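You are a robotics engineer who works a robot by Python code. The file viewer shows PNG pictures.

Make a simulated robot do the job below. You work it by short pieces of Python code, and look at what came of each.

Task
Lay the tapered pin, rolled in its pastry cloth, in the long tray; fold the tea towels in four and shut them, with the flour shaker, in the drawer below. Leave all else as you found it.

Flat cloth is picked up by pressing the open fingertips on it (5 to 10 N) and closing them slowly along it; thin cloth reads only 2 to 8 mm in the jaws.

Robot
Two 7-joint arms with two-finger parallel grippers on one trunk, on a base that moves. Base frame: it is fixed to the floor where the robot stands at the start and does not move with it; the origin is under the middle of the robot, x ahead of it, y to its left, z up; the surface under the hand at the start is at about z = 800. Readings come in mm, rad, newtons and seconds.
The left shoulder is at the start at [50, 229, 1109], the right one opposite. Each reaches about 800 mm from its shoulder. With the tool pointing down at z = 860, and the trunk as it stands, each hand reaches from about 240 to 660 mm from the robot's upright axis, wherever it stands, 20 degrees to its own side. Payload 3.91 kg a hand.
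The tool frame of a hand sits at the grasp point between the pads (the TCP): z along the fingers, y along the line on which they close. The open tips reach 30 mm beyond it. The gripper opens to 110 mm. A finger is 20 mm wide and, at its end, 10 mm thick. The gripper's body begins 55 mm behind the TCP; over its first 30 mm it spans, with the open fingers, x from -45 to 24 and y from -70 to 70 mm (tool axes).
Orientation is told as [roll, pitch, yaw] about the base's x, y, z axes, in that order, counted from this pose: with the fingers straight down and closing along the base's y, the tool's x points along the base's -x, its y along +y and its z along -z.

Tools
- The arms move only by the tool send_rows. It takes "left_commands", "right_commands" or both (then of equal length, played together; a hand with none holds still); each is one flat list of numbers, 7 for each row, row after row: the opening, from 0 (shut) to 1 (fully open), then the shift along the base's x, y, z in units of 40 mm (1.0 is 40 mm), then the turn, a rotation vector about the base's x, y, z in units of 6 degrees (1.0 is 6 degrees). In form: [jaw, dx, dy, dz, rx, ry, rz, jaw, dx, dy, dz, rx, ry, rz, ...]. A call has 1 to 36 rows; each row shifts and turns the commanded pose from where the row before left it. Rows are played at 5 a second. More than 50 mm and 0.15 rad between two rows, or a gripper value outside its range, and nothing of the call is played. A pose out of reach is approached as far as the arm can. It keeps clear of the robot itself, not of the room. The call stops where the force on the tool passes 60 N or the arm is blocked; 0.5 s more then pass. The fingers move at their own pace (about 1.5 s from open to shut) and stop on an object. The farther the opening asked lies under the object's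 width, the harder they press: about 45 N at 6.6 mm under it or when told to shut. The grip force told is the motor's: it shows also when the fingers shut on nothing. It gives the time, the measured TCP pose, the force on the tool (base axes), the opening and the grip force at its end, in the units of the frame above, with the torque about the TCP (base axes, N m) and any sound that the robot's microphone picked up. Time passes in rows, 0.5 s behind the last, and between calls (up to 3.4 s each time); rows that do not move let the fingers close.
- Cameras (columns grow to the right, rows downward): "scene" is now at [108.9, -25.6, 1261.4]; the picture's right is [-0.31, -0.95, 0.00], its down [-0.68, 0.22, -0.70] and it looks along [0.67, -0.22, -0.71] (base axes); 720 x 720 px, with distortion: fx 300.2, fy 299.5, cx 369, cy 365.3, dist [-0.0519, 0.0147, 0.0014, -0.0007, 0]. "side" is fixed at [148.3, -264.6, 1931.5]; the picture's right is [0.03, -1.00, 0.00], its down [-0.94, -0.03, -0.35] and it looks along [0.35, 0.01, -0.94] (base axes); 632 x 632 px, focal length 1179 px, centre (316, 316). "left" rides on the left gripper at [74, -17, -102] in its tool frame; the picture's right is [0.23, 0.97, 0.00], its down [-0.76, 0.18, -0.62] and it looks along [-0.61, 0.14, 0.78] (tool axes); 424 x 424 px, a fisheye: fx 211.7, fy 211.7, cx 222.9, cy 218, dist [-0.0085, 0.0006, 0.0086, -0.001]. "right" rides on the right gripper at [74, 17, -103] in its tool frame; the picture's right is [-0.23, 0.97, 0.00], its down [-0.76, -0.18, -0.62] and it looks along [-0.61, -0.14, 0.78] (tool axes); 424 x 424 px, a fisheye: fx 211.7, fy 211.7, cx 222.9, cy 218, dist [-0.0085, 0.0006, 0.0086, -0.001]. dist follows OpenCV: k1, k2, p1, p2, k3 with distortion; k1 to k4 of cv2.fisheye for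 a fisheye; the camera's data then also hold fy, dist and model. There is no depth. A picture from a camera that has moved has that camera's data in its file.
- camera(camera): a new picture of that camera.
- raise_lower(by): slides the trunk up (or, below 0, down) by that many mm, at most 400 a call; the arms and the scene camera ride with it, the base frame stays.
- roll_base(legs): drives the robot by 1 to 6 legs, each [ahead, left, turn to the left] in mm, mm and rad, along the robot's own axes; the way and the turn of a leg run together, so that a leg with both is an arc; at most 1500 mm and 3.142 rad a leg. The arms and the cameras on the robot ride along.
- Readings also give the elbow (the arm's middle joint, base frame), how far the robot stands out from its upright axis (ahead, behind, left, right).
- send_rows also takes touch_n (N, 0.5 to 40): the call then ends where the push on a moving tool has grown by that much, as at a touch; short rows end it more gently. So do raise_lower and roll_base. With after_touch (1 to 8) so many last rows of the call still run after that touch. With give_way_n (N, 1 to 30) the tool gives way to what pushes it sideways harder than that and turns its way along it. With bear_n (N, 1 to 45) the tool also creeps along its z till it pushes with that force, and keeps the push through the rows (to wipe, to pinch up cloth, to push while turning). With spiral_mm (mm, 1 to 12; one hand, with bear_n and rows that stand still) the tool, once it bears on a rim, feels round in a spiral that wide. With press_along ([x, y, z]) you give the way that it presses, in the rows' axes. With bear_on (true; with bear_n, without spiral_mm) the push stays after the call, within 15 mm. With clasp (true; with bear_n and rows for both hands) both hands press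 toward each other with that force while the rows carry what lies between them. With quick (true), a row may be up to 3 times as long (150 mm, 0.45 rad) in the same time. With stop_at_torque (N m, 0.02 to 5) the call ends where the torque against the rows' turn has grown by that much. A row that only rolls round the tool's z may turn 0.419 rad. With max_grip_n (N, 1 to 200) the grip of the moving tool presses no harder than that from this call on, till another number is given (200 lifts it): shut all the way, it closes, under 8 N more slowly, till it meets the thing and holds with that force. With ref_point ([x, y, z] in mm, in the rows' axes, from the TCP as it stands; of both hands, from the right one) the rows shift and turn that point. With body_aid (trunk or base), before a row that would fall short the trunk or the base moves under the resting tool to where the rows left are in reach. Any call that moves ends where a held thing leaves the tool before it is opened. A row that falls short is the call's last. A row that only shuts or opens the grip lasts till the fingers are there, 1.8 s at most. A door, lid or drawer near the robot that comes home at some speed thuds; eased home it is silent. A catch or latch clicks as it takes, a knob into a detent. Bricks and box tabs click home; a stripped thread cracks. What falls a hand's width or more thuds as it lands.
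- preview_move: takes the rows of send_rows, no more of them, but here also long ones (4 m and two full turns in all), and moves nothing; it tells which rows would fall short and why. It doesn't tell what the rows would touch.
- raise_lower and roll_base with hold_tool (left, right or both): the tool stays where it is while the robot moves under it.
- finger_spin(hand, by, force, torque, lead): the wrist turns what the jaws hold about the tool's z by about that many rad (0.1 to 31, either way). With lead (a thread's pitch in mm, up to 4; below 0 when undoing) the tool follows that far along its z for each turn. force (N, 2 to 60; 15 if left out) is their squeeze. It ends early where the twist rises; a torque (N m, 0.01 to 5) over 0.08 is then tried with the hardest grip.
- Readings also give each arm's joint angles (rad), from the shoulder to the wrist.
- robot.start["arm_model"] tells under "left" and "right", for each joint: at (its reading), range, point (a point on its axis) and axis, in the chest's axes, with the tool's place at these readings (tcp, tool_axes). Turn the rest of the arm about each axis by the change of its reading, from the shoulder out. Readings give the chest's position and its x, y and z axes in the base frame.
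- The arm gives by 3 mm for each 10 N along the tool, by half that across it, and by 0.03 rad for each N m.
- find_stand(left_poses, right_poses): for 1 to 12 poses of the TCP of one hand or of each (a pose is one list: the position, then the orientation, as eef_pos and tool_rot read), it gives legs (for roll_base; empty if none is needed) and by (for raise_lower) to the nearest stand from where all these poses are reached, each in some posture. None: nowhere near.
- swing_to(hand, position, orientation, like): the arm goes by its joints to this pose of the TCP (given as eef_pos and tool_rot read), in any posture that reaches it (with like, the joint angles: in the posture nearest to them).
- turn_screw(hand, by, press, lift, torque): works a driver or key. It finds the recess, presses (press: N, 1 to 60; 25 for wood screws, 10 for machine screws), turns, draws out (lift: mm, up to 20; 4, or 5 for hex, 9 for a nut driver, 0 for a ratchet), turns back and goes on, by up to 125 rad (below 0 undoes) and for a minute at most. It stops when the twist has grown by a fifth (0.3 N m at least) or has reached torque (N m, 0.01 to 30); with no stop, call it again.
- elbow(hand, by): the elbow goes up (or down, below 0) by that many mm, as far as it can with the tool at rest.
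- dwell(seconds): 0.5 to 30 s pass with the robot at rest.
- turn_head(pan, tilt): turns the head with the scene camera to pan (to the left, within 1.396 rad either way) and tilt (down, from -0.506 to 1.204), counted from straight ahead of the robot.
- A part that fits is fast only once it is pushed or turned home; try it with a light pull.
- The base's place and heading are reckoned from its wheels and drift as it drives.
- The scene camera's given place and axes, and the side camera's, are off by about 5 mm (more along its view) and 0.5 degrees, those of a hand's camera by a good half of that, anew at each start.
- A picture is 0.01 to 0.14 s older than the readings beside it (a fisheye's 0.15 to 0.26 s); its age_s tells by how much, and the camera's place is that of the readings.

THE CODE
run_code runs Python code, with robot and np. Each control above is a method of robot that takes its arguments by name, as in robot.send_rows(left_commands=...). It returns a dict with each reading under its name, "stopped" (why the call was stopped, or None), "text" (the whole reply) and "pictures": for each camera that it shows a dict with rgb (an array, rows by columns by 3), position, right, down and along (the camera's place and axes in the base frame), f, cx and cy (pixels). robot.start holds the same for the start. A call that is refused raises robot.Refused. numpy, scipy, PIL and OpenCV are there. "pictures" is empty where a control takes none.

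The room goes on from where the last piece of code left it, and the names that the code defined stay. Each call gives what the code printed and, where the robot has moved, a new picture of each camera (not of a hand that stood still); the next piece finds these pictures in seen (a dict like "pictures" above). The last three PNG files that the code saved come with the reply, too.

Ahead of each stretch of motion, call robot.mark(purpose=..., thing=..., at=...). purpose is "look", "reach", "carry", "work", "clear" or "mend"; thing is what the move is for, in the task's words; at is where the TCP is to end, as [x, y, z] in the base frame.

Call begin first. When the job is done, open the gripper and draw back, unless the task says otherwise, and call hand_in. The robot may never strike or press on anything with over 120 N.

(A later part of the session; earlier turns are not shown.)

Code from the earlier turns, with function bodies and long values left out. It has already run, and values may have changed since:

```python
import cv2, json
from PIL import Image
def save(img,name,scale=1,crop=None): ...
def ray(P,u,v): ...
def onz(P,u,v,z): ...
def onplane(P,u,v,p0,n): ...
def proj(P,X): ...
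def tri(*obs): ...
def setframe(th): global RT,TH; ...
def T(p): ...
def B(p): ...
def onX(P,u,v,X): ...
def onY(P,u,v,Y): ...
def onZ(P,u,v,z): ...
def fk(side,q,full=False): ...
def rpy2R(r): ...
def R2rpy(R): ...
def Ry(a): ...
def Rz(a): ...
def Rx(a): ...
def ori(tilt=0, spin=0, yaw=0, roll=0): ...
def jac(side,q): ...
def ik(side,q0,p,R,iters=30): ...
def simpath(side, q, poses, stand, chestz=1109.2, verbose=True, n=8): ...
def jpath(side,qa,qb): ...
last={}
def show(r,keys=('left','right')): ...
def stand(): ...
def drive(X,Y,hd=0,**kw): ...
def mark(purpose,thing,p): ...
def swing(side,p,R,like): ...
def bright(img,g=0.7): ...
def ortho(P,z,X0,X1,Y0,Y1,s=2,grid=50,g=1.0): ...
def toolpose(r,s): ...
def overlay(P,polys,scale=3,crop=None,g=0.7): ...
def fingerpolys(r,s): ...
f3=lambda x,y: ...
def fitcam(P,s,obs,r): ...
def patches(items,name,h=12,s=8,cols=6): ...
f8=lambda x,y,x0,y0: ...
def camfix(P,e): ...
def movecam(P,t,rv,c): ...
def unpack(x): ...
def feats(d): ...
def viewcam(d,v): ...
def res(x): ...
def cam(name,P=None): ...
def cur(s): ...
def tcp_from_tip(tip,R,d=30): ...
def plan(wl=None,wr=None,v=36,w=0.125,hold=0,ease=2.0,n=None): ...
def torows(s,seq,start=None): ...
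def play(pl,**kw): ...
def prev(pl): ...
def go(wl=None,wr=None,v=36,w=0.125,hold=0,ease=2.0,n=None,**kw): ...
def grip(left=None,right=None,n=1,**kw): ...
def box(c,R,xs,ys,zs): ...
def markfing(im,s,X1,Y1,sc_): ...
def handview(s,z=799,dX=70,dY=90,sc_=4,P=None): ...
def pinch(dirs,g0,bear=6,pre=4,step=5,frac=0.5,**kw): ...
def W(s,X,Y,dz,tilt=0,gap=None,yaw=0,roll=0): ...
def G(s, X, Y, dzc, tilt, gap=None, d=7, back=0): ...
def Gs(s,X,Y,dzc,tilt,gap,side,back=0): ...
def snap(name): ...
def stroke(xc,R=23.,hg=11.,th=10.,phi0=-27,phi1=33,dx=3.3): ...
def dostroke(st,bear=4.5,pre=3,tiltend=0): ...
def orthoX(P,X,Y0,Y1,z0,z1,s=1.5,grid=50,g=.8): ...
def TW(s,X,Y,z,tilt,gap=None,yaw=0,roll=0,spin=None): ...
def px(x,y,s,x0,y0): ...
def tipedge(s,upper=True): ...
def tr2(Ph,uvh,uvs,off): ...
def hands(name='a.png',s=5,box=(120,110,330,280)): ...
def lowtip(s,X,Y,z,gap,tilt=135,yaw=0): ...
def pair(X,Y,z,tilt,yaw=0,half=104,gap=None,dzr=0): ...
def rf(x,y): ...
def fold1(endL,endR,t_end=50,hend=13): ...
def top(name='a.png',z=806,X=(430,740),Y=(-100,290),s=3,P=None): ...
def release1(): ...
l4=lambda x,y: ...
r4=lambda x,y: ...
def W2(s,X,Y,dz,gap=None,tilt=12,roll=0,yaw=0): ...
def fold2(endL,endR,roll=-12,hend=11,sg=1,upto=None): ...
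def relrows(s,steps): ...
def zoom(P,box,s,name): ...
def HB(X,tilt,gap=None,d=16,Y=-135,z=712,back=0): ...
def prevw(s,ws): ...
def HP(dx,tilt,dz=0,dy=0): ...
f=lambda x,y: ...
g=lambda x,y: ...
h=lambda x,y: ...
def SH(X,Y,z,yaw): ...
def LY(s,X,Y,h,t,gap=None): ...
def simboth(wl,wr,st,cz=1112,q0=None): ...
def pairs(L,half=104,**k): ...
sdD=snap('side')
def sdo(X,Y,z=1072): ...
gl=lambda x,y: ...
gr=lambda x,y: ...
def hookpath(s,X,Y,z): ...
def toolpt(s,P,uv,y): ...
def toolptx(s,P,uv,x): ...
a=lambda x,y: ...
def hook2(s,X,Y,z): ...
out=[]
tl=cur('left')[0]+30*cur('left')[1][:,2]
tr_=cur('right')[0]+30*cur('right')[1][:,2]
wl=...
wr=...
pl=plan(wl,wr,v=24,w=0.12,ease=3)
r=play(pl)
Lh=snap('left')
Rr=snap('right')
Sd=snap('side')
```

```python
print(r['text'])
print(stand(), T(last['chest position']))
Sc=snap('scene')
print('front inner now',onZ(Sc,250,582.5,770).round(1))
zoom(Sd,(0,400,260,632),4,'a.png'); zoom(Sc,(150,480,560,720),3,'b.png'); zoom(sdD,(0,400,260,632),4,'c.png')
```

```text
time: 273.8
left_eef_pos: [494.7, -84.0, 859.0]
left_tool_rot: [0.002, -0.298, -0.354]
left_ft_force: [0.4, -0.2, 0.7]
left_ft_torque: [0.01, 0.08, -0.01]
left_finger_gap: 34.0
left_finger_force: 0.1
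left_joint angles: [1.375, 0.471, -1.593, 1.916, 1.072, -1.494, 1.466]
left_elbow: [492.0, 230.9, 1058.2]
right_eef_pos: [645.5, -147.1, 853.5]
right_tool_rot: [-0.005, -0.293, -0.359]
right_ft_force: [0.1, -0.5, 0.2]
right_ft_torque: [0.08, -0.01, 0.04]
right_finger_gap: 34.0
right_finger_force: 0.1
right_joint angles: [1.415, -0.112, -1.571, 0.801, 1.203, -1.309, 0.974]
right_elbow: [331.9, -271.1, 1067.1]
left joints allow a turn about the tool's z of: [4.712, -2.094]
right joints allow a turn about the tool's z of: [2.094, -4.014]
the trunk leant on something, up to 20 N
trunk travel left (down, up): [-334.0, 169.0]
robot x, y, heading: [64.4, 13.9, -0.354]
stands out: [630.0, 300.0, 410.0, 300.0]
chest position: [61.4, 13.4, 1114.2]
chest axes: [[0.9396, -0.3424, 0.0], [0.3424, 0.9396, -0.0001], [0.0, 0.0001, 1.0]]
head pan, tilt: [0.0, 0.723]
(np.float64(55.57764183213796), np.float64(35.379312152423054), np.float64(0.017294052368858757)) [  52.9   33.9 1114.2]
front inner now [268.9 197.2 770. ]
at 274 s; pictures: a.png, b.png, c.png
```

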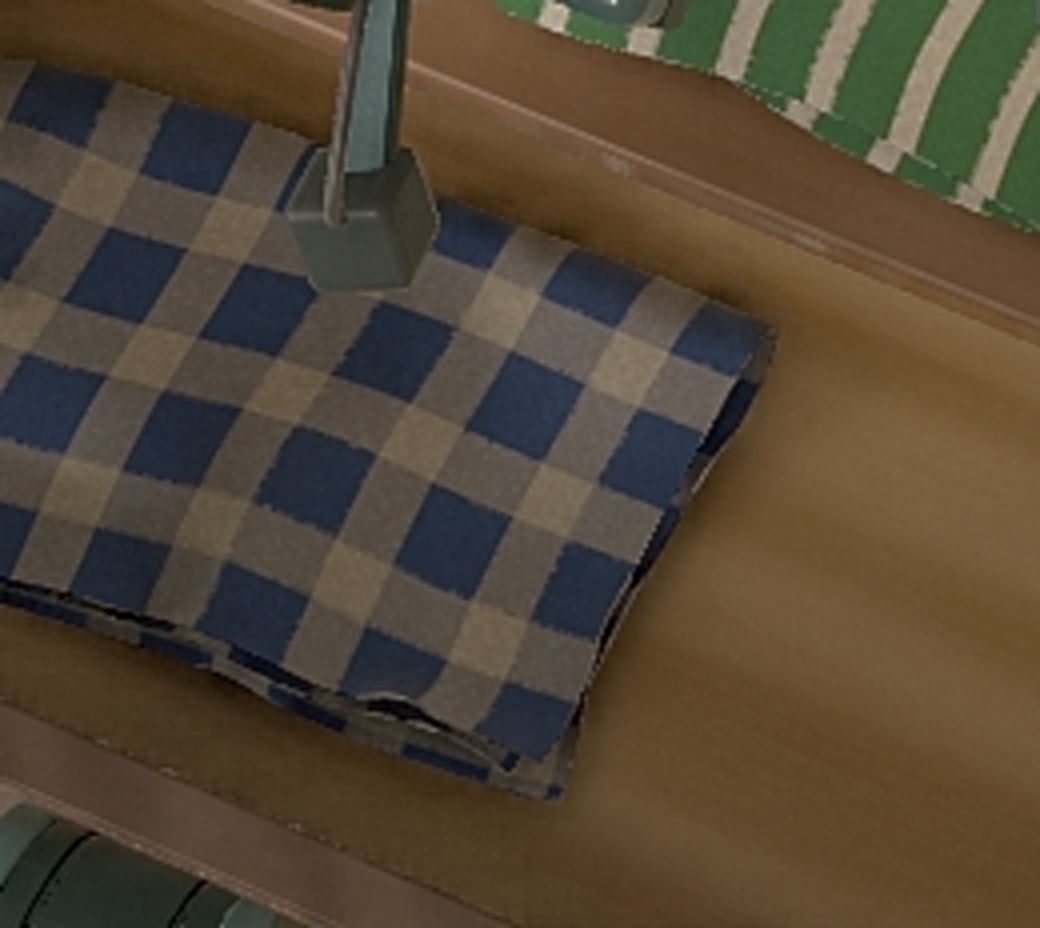

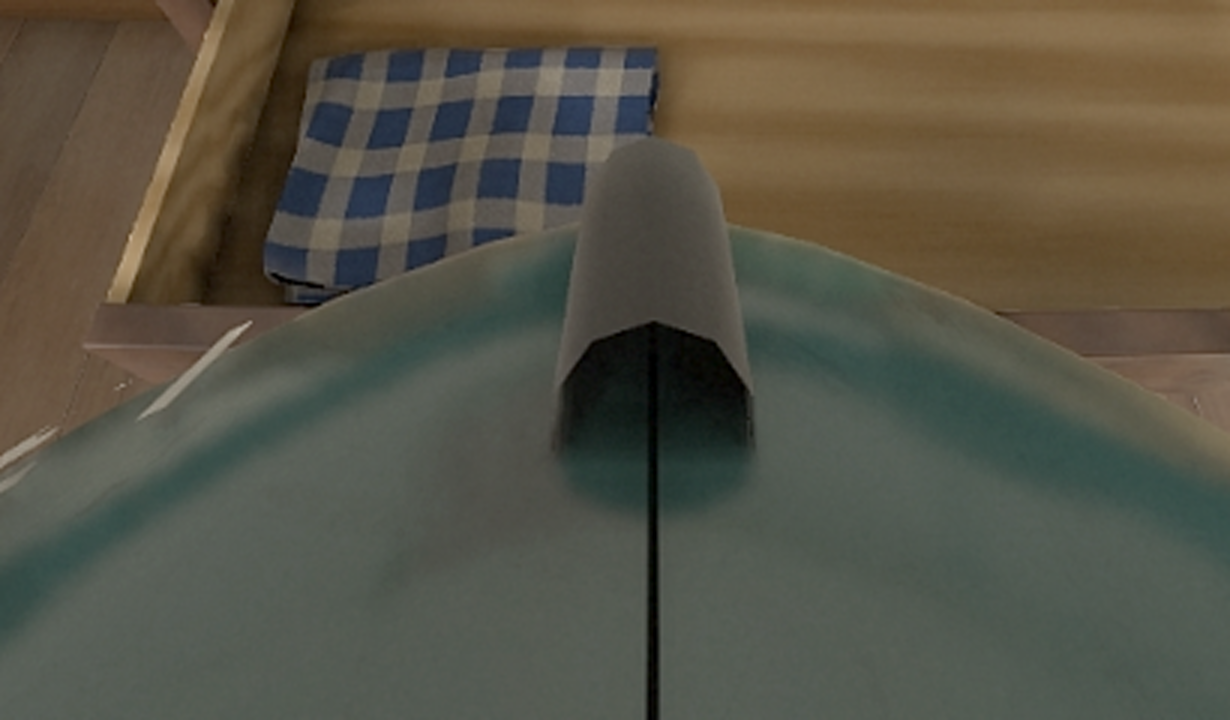

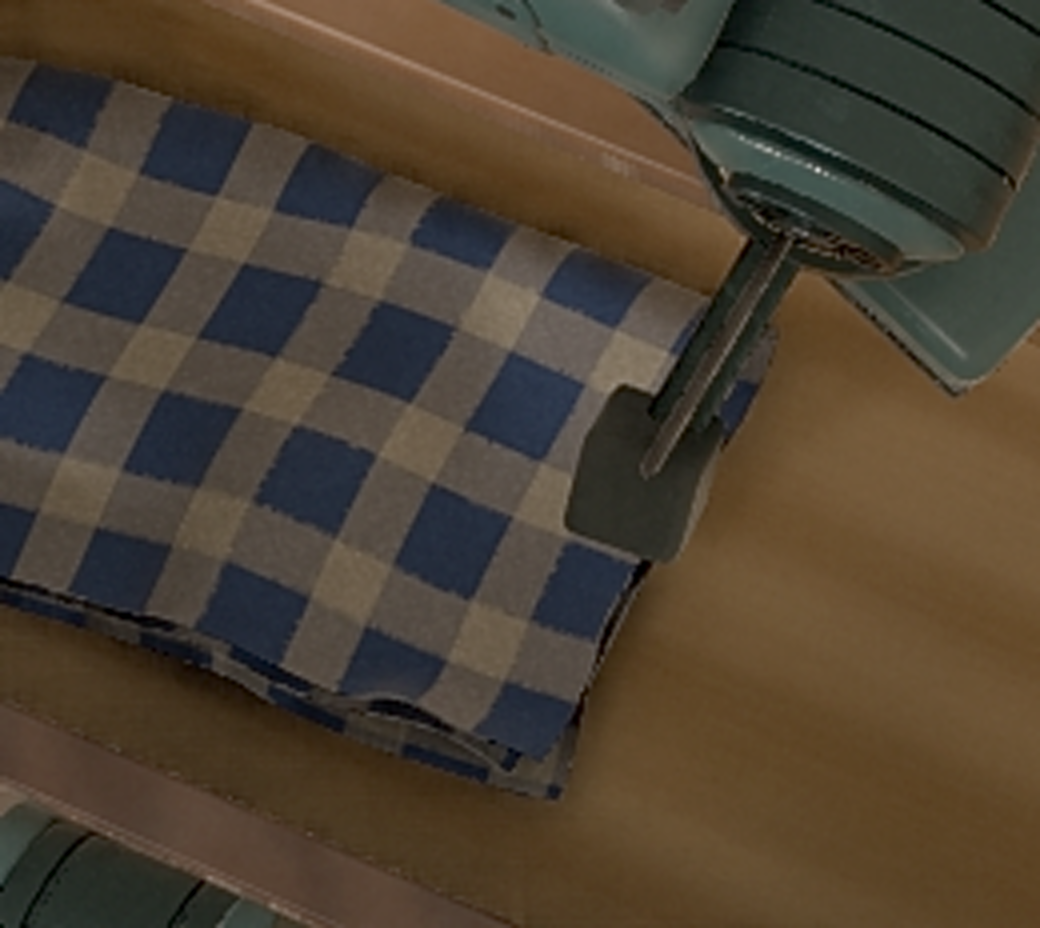

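```python
r=show(robot.dwell(seconds=0.5)); print(T(last['chest position']),last['trunk travel left (down, up)'])
```

```text
t 274.3 stopped: None
left tcp [493.   92.9 859.1] tip [501.8  93.  830.4] z [0.29, 0.0, -0.96] F [0.4 0.  0.6] gap 34.0 grip 0.1 q [1.38, 0.47, -1.59, 1.92, 1.07, -1.49, 1.46] elb [ 381.  387. 1058.]
right tcp [656.4  86.5 854.5] tip [665.   86.3 825.8] z [0.29, -0.01, -0.96] F [ 0.1 -0.4  0.3] gap 34.0 grip 0.1 q [1.42, -0.11, -1.57, 0.8, 1.2, -1.31, 0.97] elb [ 406. -138. 1067.]
[  52.9   33.9 1114.1] [-334.0, 169.0]
at 274 s; pictures: scene, side
```

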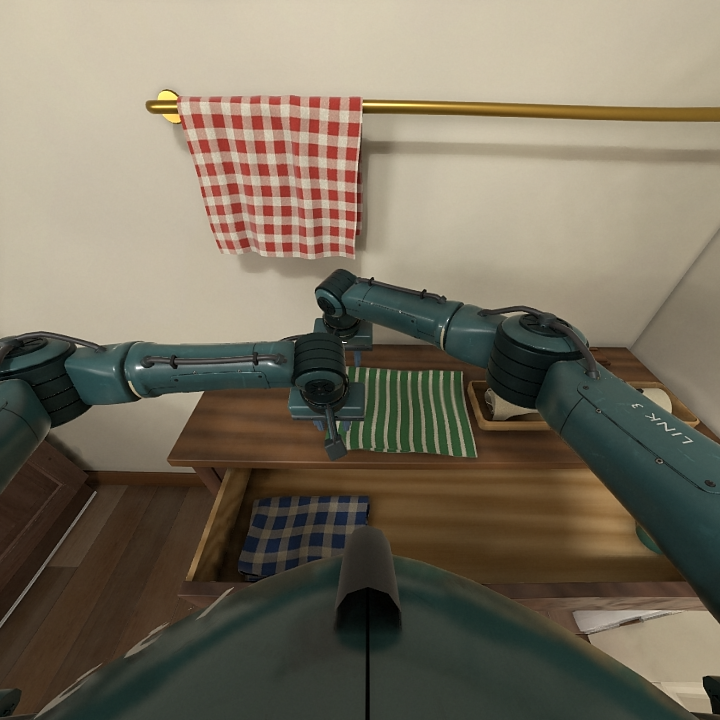

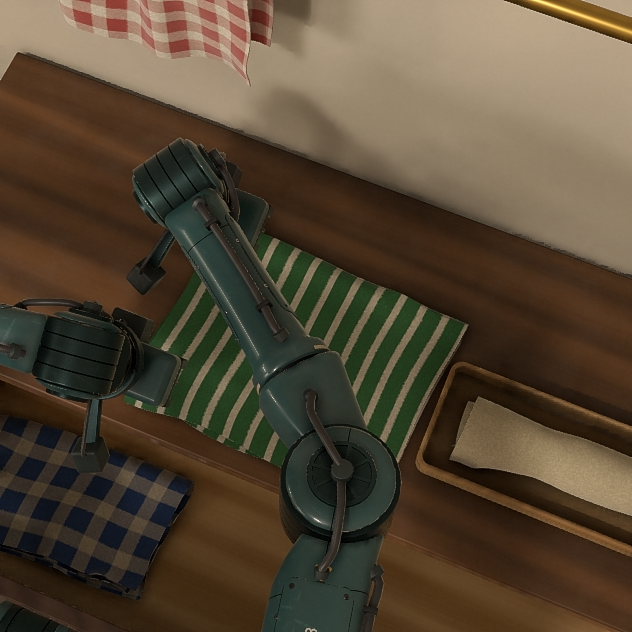

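```python
mark('reach','green tea towel, left edge',[575,94,834])
r=go([W2('left',502,96.5,11,34,17),W2('left',502,96.5,3,34,17)],[W2('right',661,91.5,11,34,17),W2('right',661,91.5,3,34,17)],v=7,ease=1.5,touch_n=3)
r=pinch({'left':(0,-1,0),'right':(0,-1,0)},34,max_grip_n=25)
L=snap('left');Rr=snap('right')
Image.fromarray(np.hstack([cv2.resize(bright(P['rgb'])[100:290,110:330],None,fx=3.2,fy=3.2,interpolation=cv2.INTER_CUBIC) for P in(L,Rr)])).save('a.png')
```

```text
t 276.4 stopped: stopped in row 6 (left hand): the force on the tool changed by as much as was asked; the commanded pose now lies on the row's line, as far along as the tool got
left tcp [492.9  96.4 837.4] tip [501.7  96.4 808.7] z [0.29, 0.0, -0.96] F [0.4 0.  1.7] gap 34.0 grip 0.0 q [1.33, 0.48, -1.62, 1.9, 1.02, -1.46, 1.46] elb [ 377.  389. 1047.]
right tcp [652.1  91.  831.2] tip [661.1  91.1 802.6] z [0.3, 0.0, -0.95] F [-0.6 -0.   0.6] gap 34.0 grip 0.1 q [1.37, -0.12, -1.58, 0.8, 1.17, -1.26, 0.99] elb [ 403. -136. 1054.]
  >> left joints allow a turn about the tool's z of: [4.712, -2.269]
  >> right joints allow a turn about the tool's z of: [2.094, -4.014]
  >> stopped in row 6 (left hand): the force on the tool changed by as much as was asked; the commanded pose now lies on the row's line, as far along as the tool got
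t 279.3 stopped: None
left tcp [493.5  82.1 836.9] tip [502.5  82.  808.3] z [0.3, -0.0, -0.95] F [1.  1.  6.4] gap 2.2 grip 28.1 q [1.33, 0.43, -1.61, 1.88, 1.01, -1.46, 1.48] elb [ 382.  377. 1044.]
right tcp [654.1  76.8 826.2] tip [662.9  76.9 797.5] z [0.29, 0.0, -0.96] F [-1.9  0.9  5.3] gap 8.9 grip 24.0 q [1.36, -0.08, -1.58, 0.83, 1.16, -1.26, 0.98] elb [ 404. -150. 1050.]
  >> left joints allow a turn about the tool's z of: [4.712, -2.443]
  >> right joints allow a turn about the tool's z of: [2.094, -4.014]
at 279 s; pictures: scene, right, left, side, a.png
```

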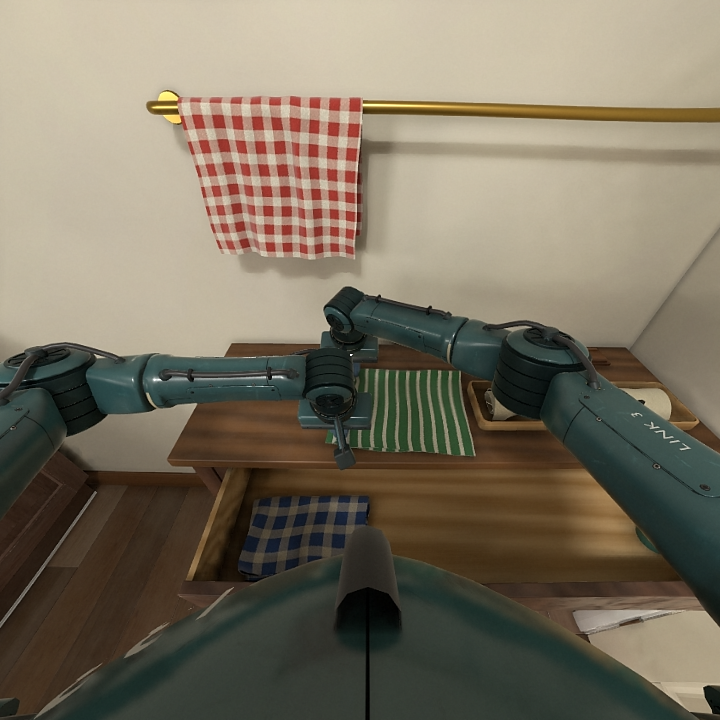

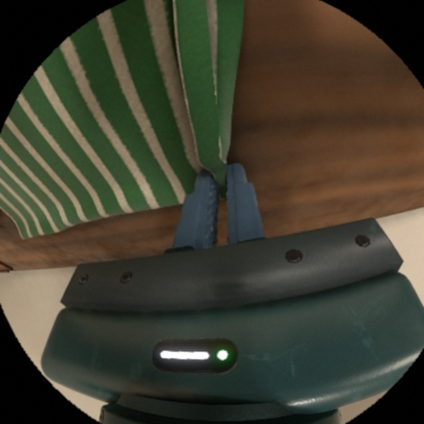

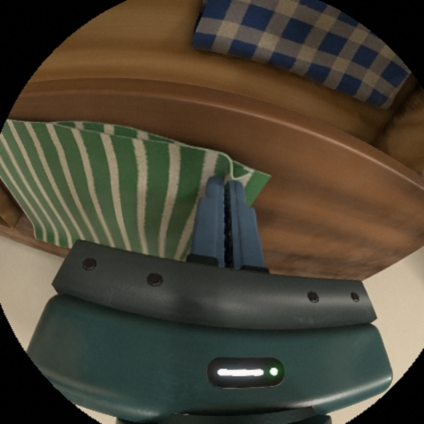

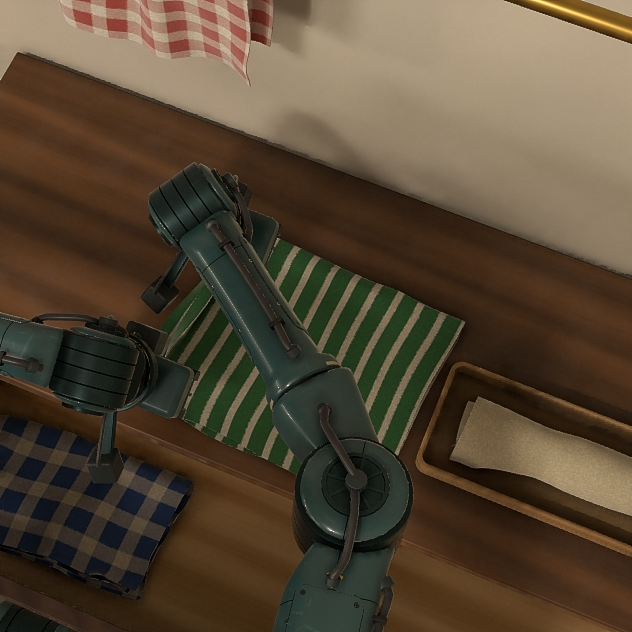

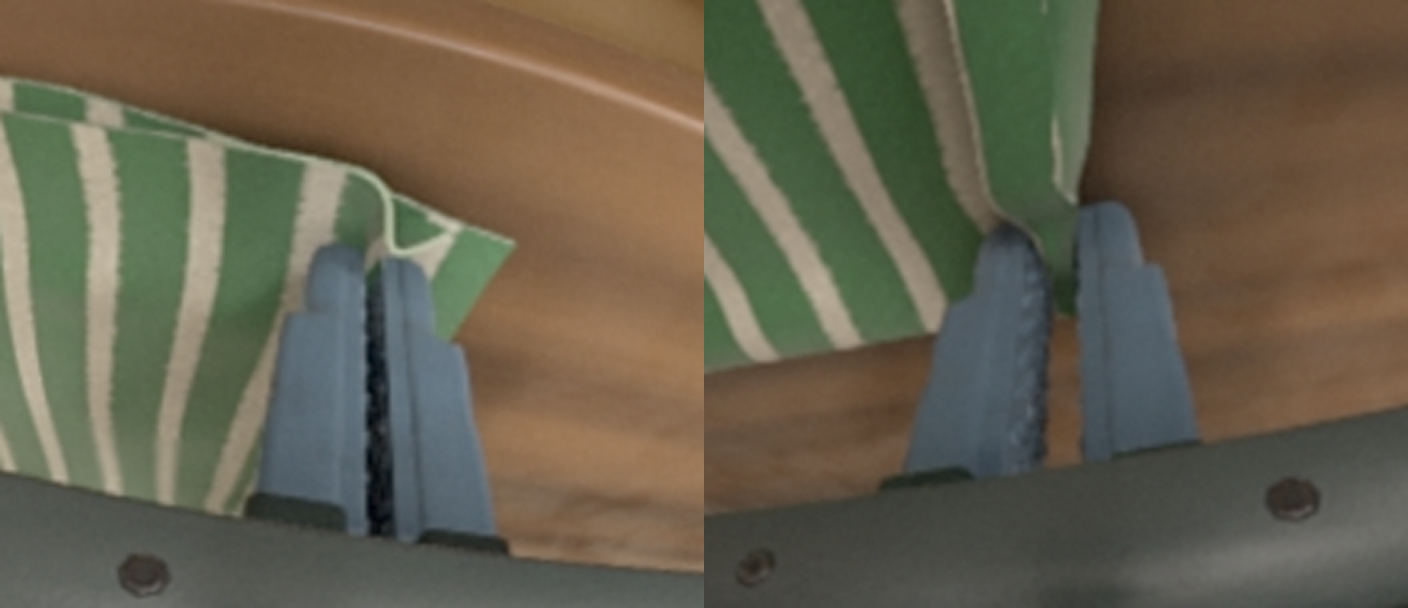

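```python
mark('mend','green tea towel, near corner: take both layers',[492,97,845])
r=go([W2('left',502,84,12,20,16),W2('left',499,93,17,38,12,roll=-2),W2('left',496,97,15,38,8,roll=-3.5)],None,v=8,ease=1,hold=1)
Lh=snap('left')
Image.fromarray(np.hstack([handview('left',804,55,70,5),cv2.resize(bright(Lh['rgb'])[100:237,140:320],None,fx=4.015,fy=4.015,interpolation=cv2.INTER_CUBIC)[:550]])).save('a.png')
```

```text
t 280.7 stopped: None
left tcp [491.3  98.6 845.7] tip [495.3  97.  816. ] z [0.13, -0.05, -0.99] F [0.5 0.2 0.6] gap 38.5 grip 0.0 q [1.32, 0.5, -1.53, 1.83, 1.22, -1.46, 1.34] elb [ 374.  394. 1045.]
  >> left joints allow a turn about the tool's z of: [4.363, -1.745]
at 281 s; pictures: scene, left, side, a.png
```

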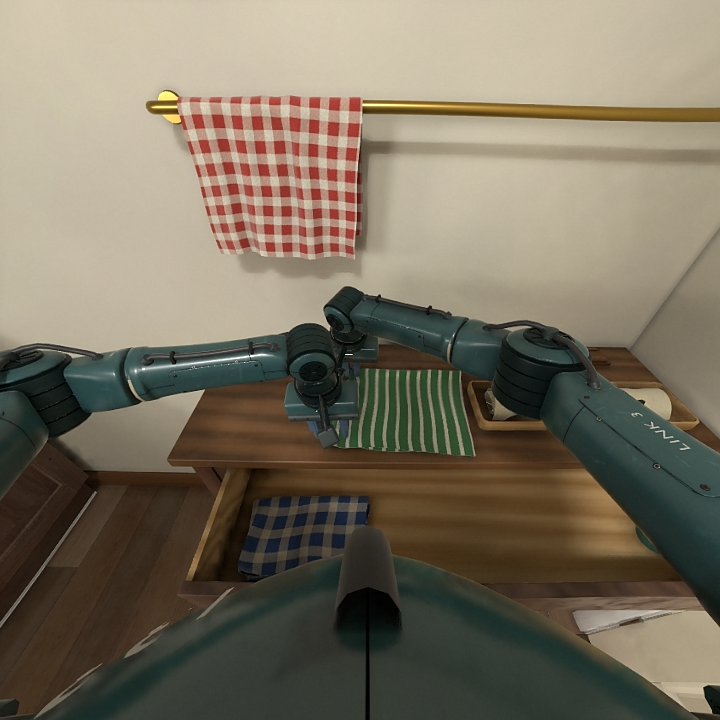

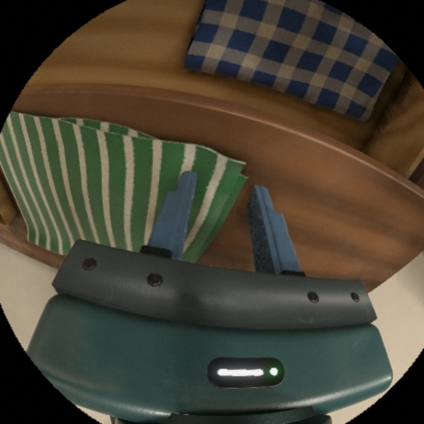

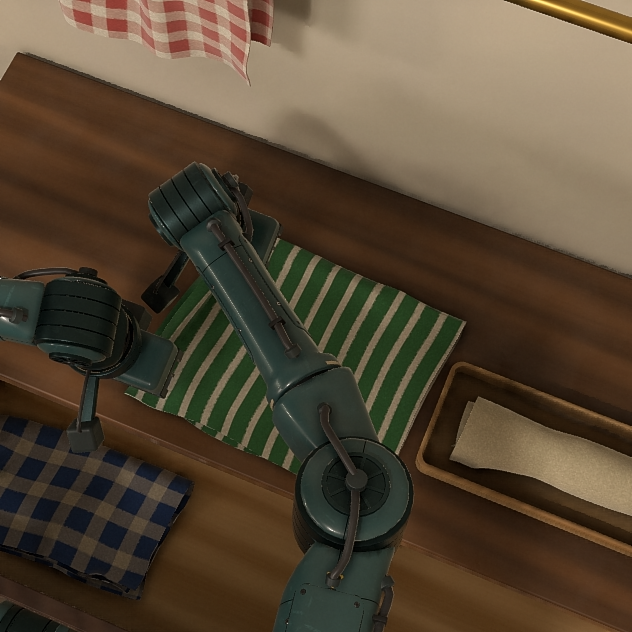

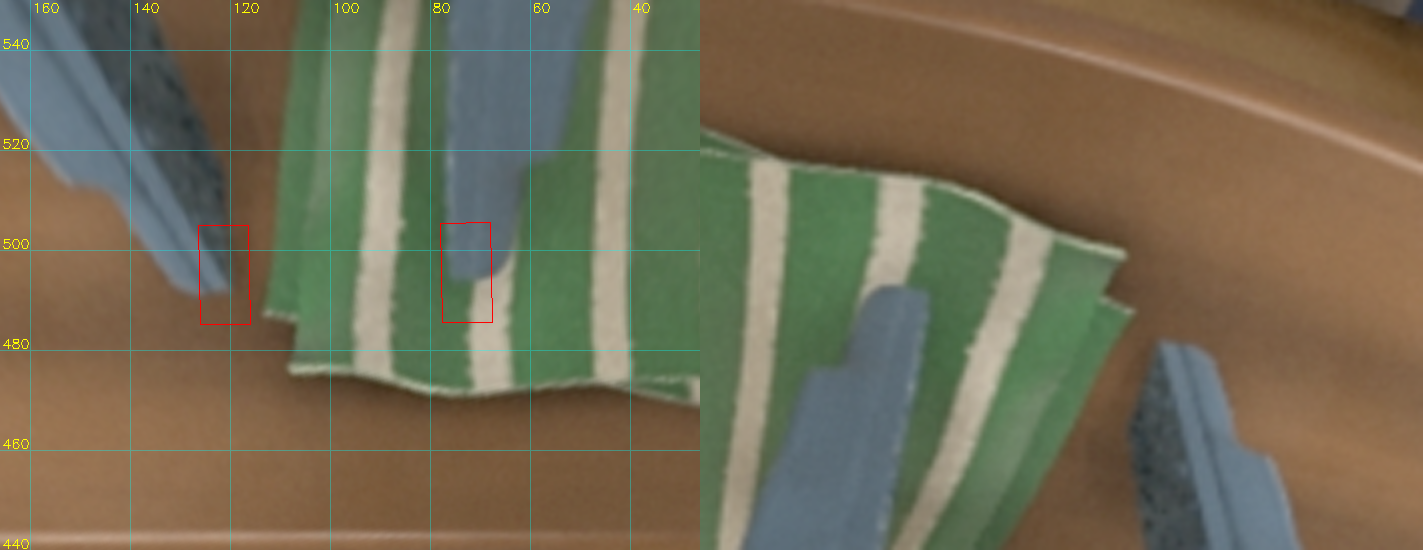

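```python
def pinch2(spec,g0,sg,bear=6,pre=3,**kw):
    """spec: hand -> (tilt); sg=+1: centre moves +Y (outer finger is the -Y one)"""
    pl={}
    for s,tilt in spec.items():
        p,R=cur(s); t=p+30*R[:,2]; seq=[]; gs=[g0]*pre+list(range(g0-5,11,-5))+[0]*5; 
        for g in gs:
            ge=max(g,4); roll=sg*min(8,np.degrees(2.3/max(g,12))); Rn=ori(tilt,0,0,roll)
            seq.append((tcp_from_tip(t+[0,sg*(g0-ge)/2,0],Rn),Rn,g/110.))
        pl[s]=seq
    return play(pl,bear_n=bear,**kw)
r=go([W2('left',503,96,9,38,11,roll=-3.5),W2('left',504,96,2,38,11,roll=-3.5)],None,v=6,ease=1.2,touch_n=3)
r=pinch2({'left':11},38,-1,max_grip_n=25)
L=snap('left');Rr=snap('right')
Image.fromarray(np.hstack([cv2.resize(bright(P['rgb'])[100:290,110:330],None,fx=3.2,fy=3.2,interpolation=cv2.INTER_CUBIC) for P in(L,Rr)])).save('a.png')
```

```text
t 282.4 stopped: stopped in row 4 (left hand): the force on the tool changed by as much as was asked; the commanded pose now lies on the row's line, as far along as the tool got
left tcp [498.6  97.7 836.5] tip [504.2  96.  807.1] z [0.19, -0.06, -0.98] F [0.5 0.1 1.1] gap 38.5 grip 0.0 q [1.31, 0.5, -1.55, 1.83, 1.15, -1.42, 1.35] elb [ 373.  396. 1041.]
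  >> left joints allow a turn about the tool's z of: [4.363, -2.094]
  >> stopped in row 4 (left hand): the force on the tool changed by as much as was asked; the commanded pose now lies on the row's line, as far along as the tool got
t 285.1 stopped: None
left tcp [498.2  84.5 836.7] tip [504.   80.4 807.6] z [0.19, -0.14, -0.97] F [-0.1  3.7  5.3] gap 10.0 grip 22.9 q [1.28, 0.5, -1.52, 1.84, 1.14, -1.37, 1.35] elb [ 371.  396. 1034.]
  >> left joints allow a turn about the tool's z of: [4.363, -2.269]
at 285 s; pictures: scene, left, side, a.png
```

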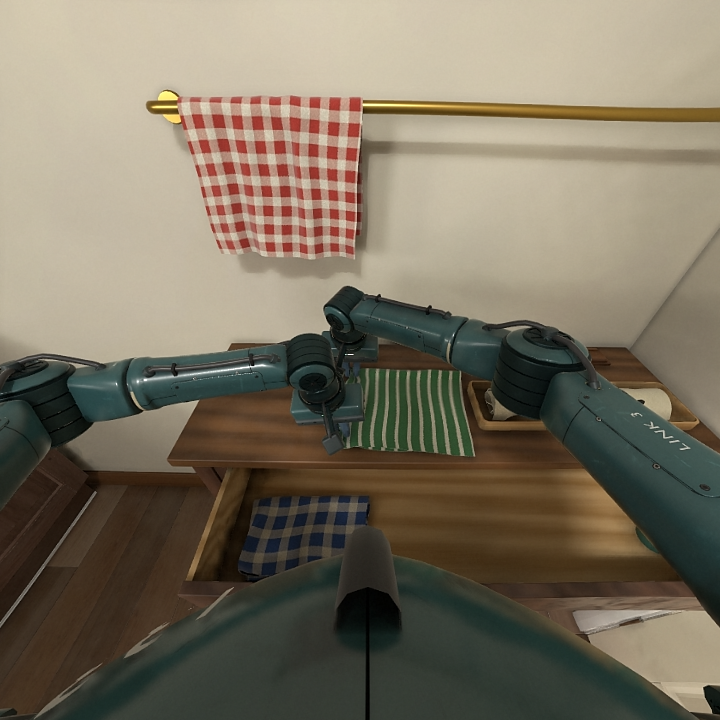

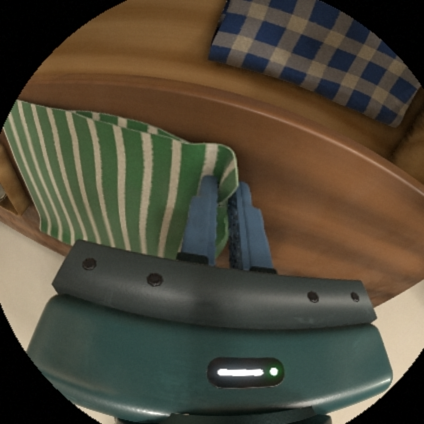

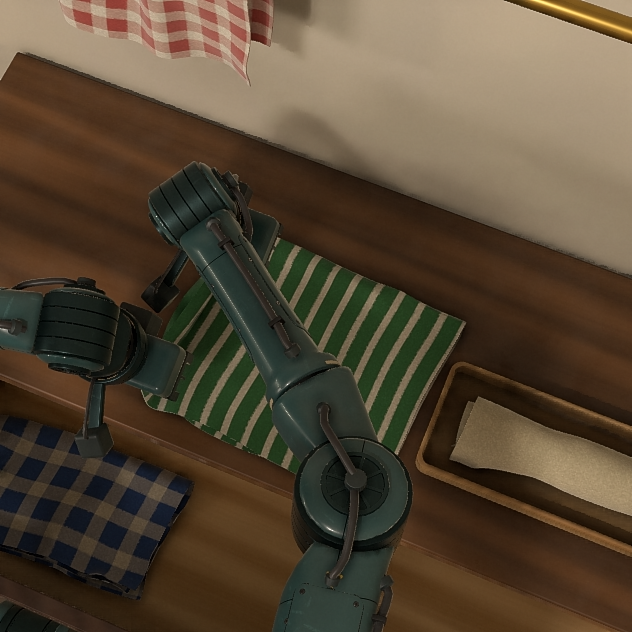

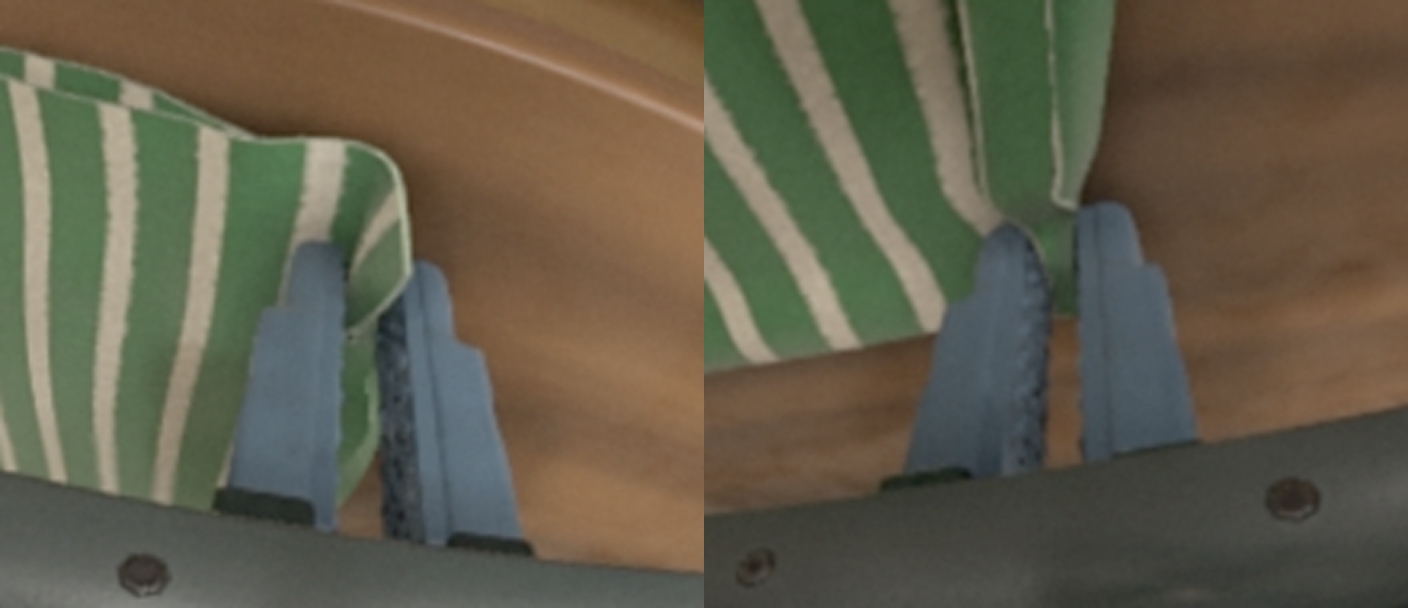

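```python
mark('work','fold green tea towel across',[570,-141,846])
r=go([W2('left',504,78,14,None,11,roll=-5)],[W2('right',662,74.5,12,None,15)],v=5,ease=1,hold=2)
L=snap('left');Rr=snap('right')
Image.fromarray(np.hstack([cv2.resize(bright(P['rgb'])[100:290,110:330],None,fx=3.2,fy=3.2,interpolation=cv2.INTER_CUBIC) for P in(L,Rr)])).save('a.png')
top('b.png',806,(420,740),(-200,150),3,snap('side'))
```

```text
t 286.4 stopped: None
left tcp [498.6  79.2 845.1] tip [504.3  76.6 815.8] z [0.19, -0.09, -0.98] F [ 0.7 -0.1  0.3] gap 10.0 grip 22.3 q [1.31, 0.46, -1.53, 1.82, 1.15, -1.43, 1.38] elb [ 378.  385. 1040.]
right tcp [654.3  74.1 839.4] tip [662.2  74.1 810.4] z [0.26, 0.0, -0.97] F [-0.4  0.  -0.4] gap 8.5 grip 24.3 q [1.38, -0.08, -1.55, 0.82, 1.19, -1.31, 0.95] elb [ 406. -149. 1057.]
  >> left joints allow a turn about the tool's z of: [4.363, -2.094]
  >> right joints allow a turn about the tool's z of: [2.094, -3.84]
at 286 s; pictures: scene, right, left, side, a.png, b.png
```

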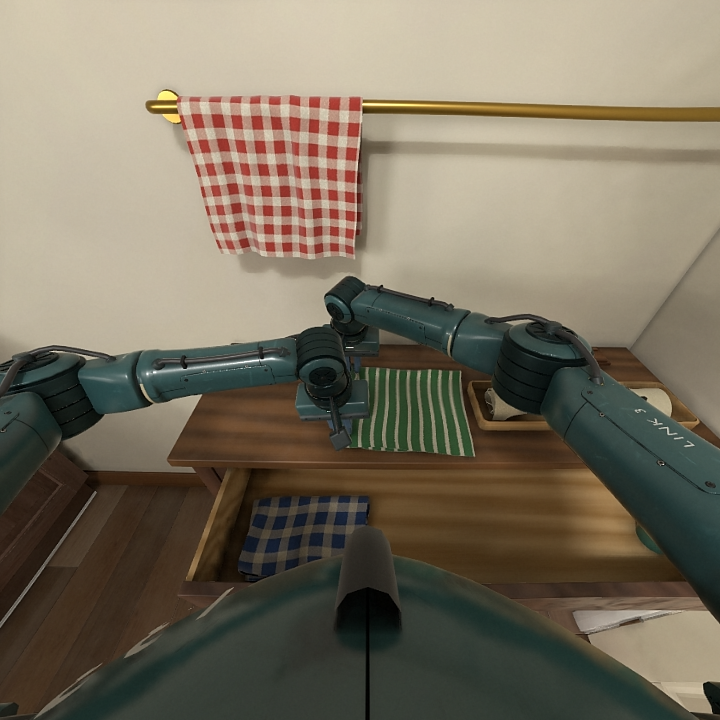

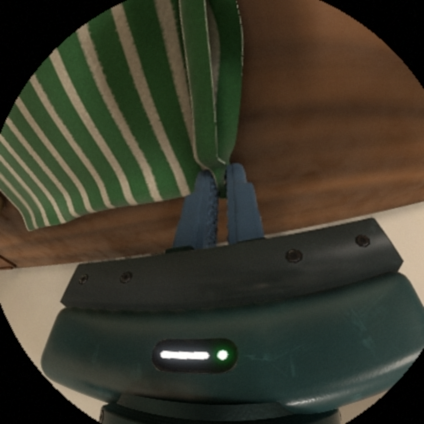

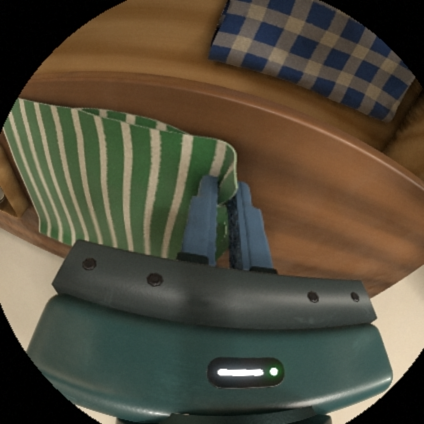

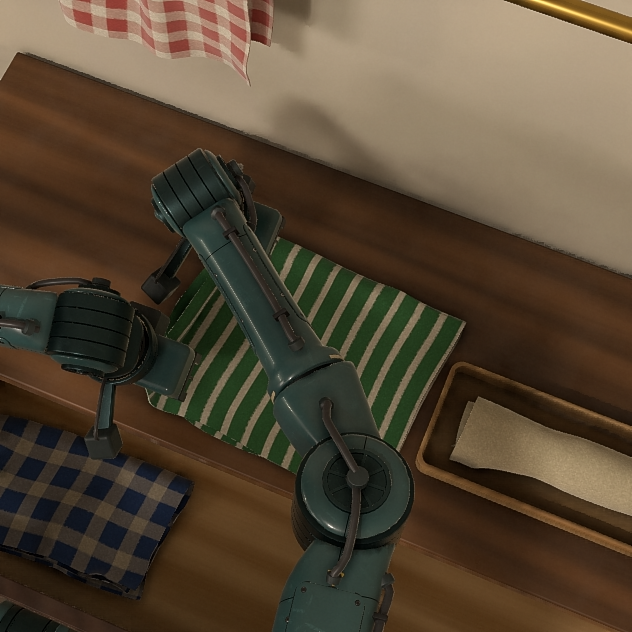

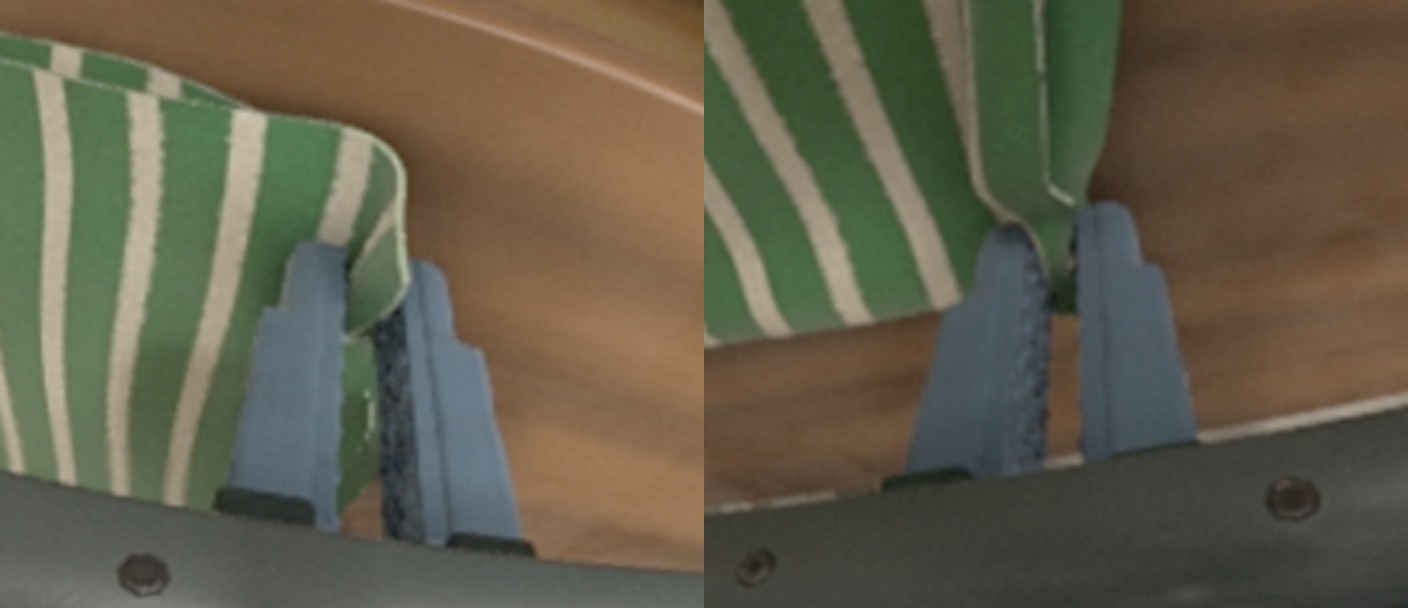

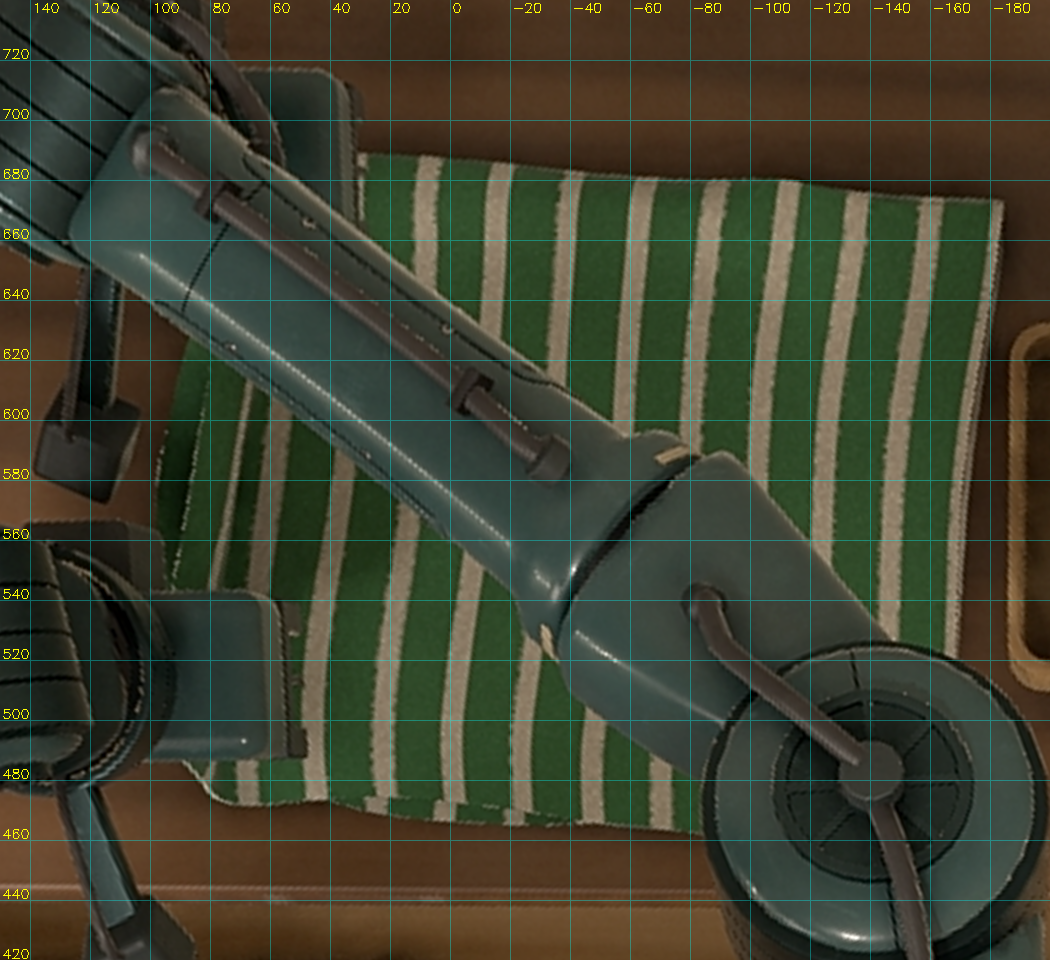

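```python
def fold2b(endL,endR,t_end=8,roll=5,hend=17):
    out=[]
    for s,e in(('left',endL),('right',endR)):
        p,R=cur(s); t0=p+30*R[:,2]; D=e[1]-t0[1]; k=abs(D)/215.; w=[]; ti=np.degrees(np.arcsin(R[0,2]))
        for y,h,f in((10,26,0),(45,62,0),(97,99,.2),(138,91,.5),(180,58,.85),(205,29,1),(215,hend,1)):
            w.append(W2(s,t0[0]+(e[0]-t0[0])*y/215,t0[1]+D*y/215,h*k if h>30 else h,None,ti+(t_end-ti)*y/215,roll=roll*f))
        out.append(w)
    return out
wl,wr=fold2b((490,-130),(650,-140))
pl=plan(wl,wr,v=14,ease=2); prev(pl)
r=play(pl)
L=snap('left');Rr=snap('right')
Image.fromarray(np.hstack([cv2.resize(bright(P['rgb'])[70:290,110:330],None,fx=3.2,fy=3.2,interpolation=cv2.INTER_CUBIC) for P in(L,Rr)])).save('a.png')
top('b.png',808,(420,740),(-220,60),3,snap('side'))
```

```text
preview 23 rows: every row is in reach
t 291.5 stopped: None
left tcp [ 486.3 -132.8  850.3] tip [ 490.4 -130.4  820.7] z [0.14, 0.08, -0.99] F [ 0.4 -0.   0.2] gap 10.0 grip 22.7 q [1.36, -0.34, -1.58, 1.03, 1.22, -1.58, 1.37] elb [ 382.  141. 1056.]
right tcp [ 646.  -142.4  846.4] tip [ 650.1 -139.9  816.8] z [0.14, 0.08, -0.99] F [-0.4  0.2  0.4] gap 8.5 grip 23.4 q [1.34, 0.53, -1.43, 1.22, 1.35, -1.36, 0.69] elb [ 376. -332. 1053.]
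  >> left joints allow a turn about the tool's z of: [4.363, -1.745]
  >> right joints allow a turn about the tool's z of: [2.269, -3.665]
at 291 s; pictures: scene, right, left, side, a.png, b.png
```

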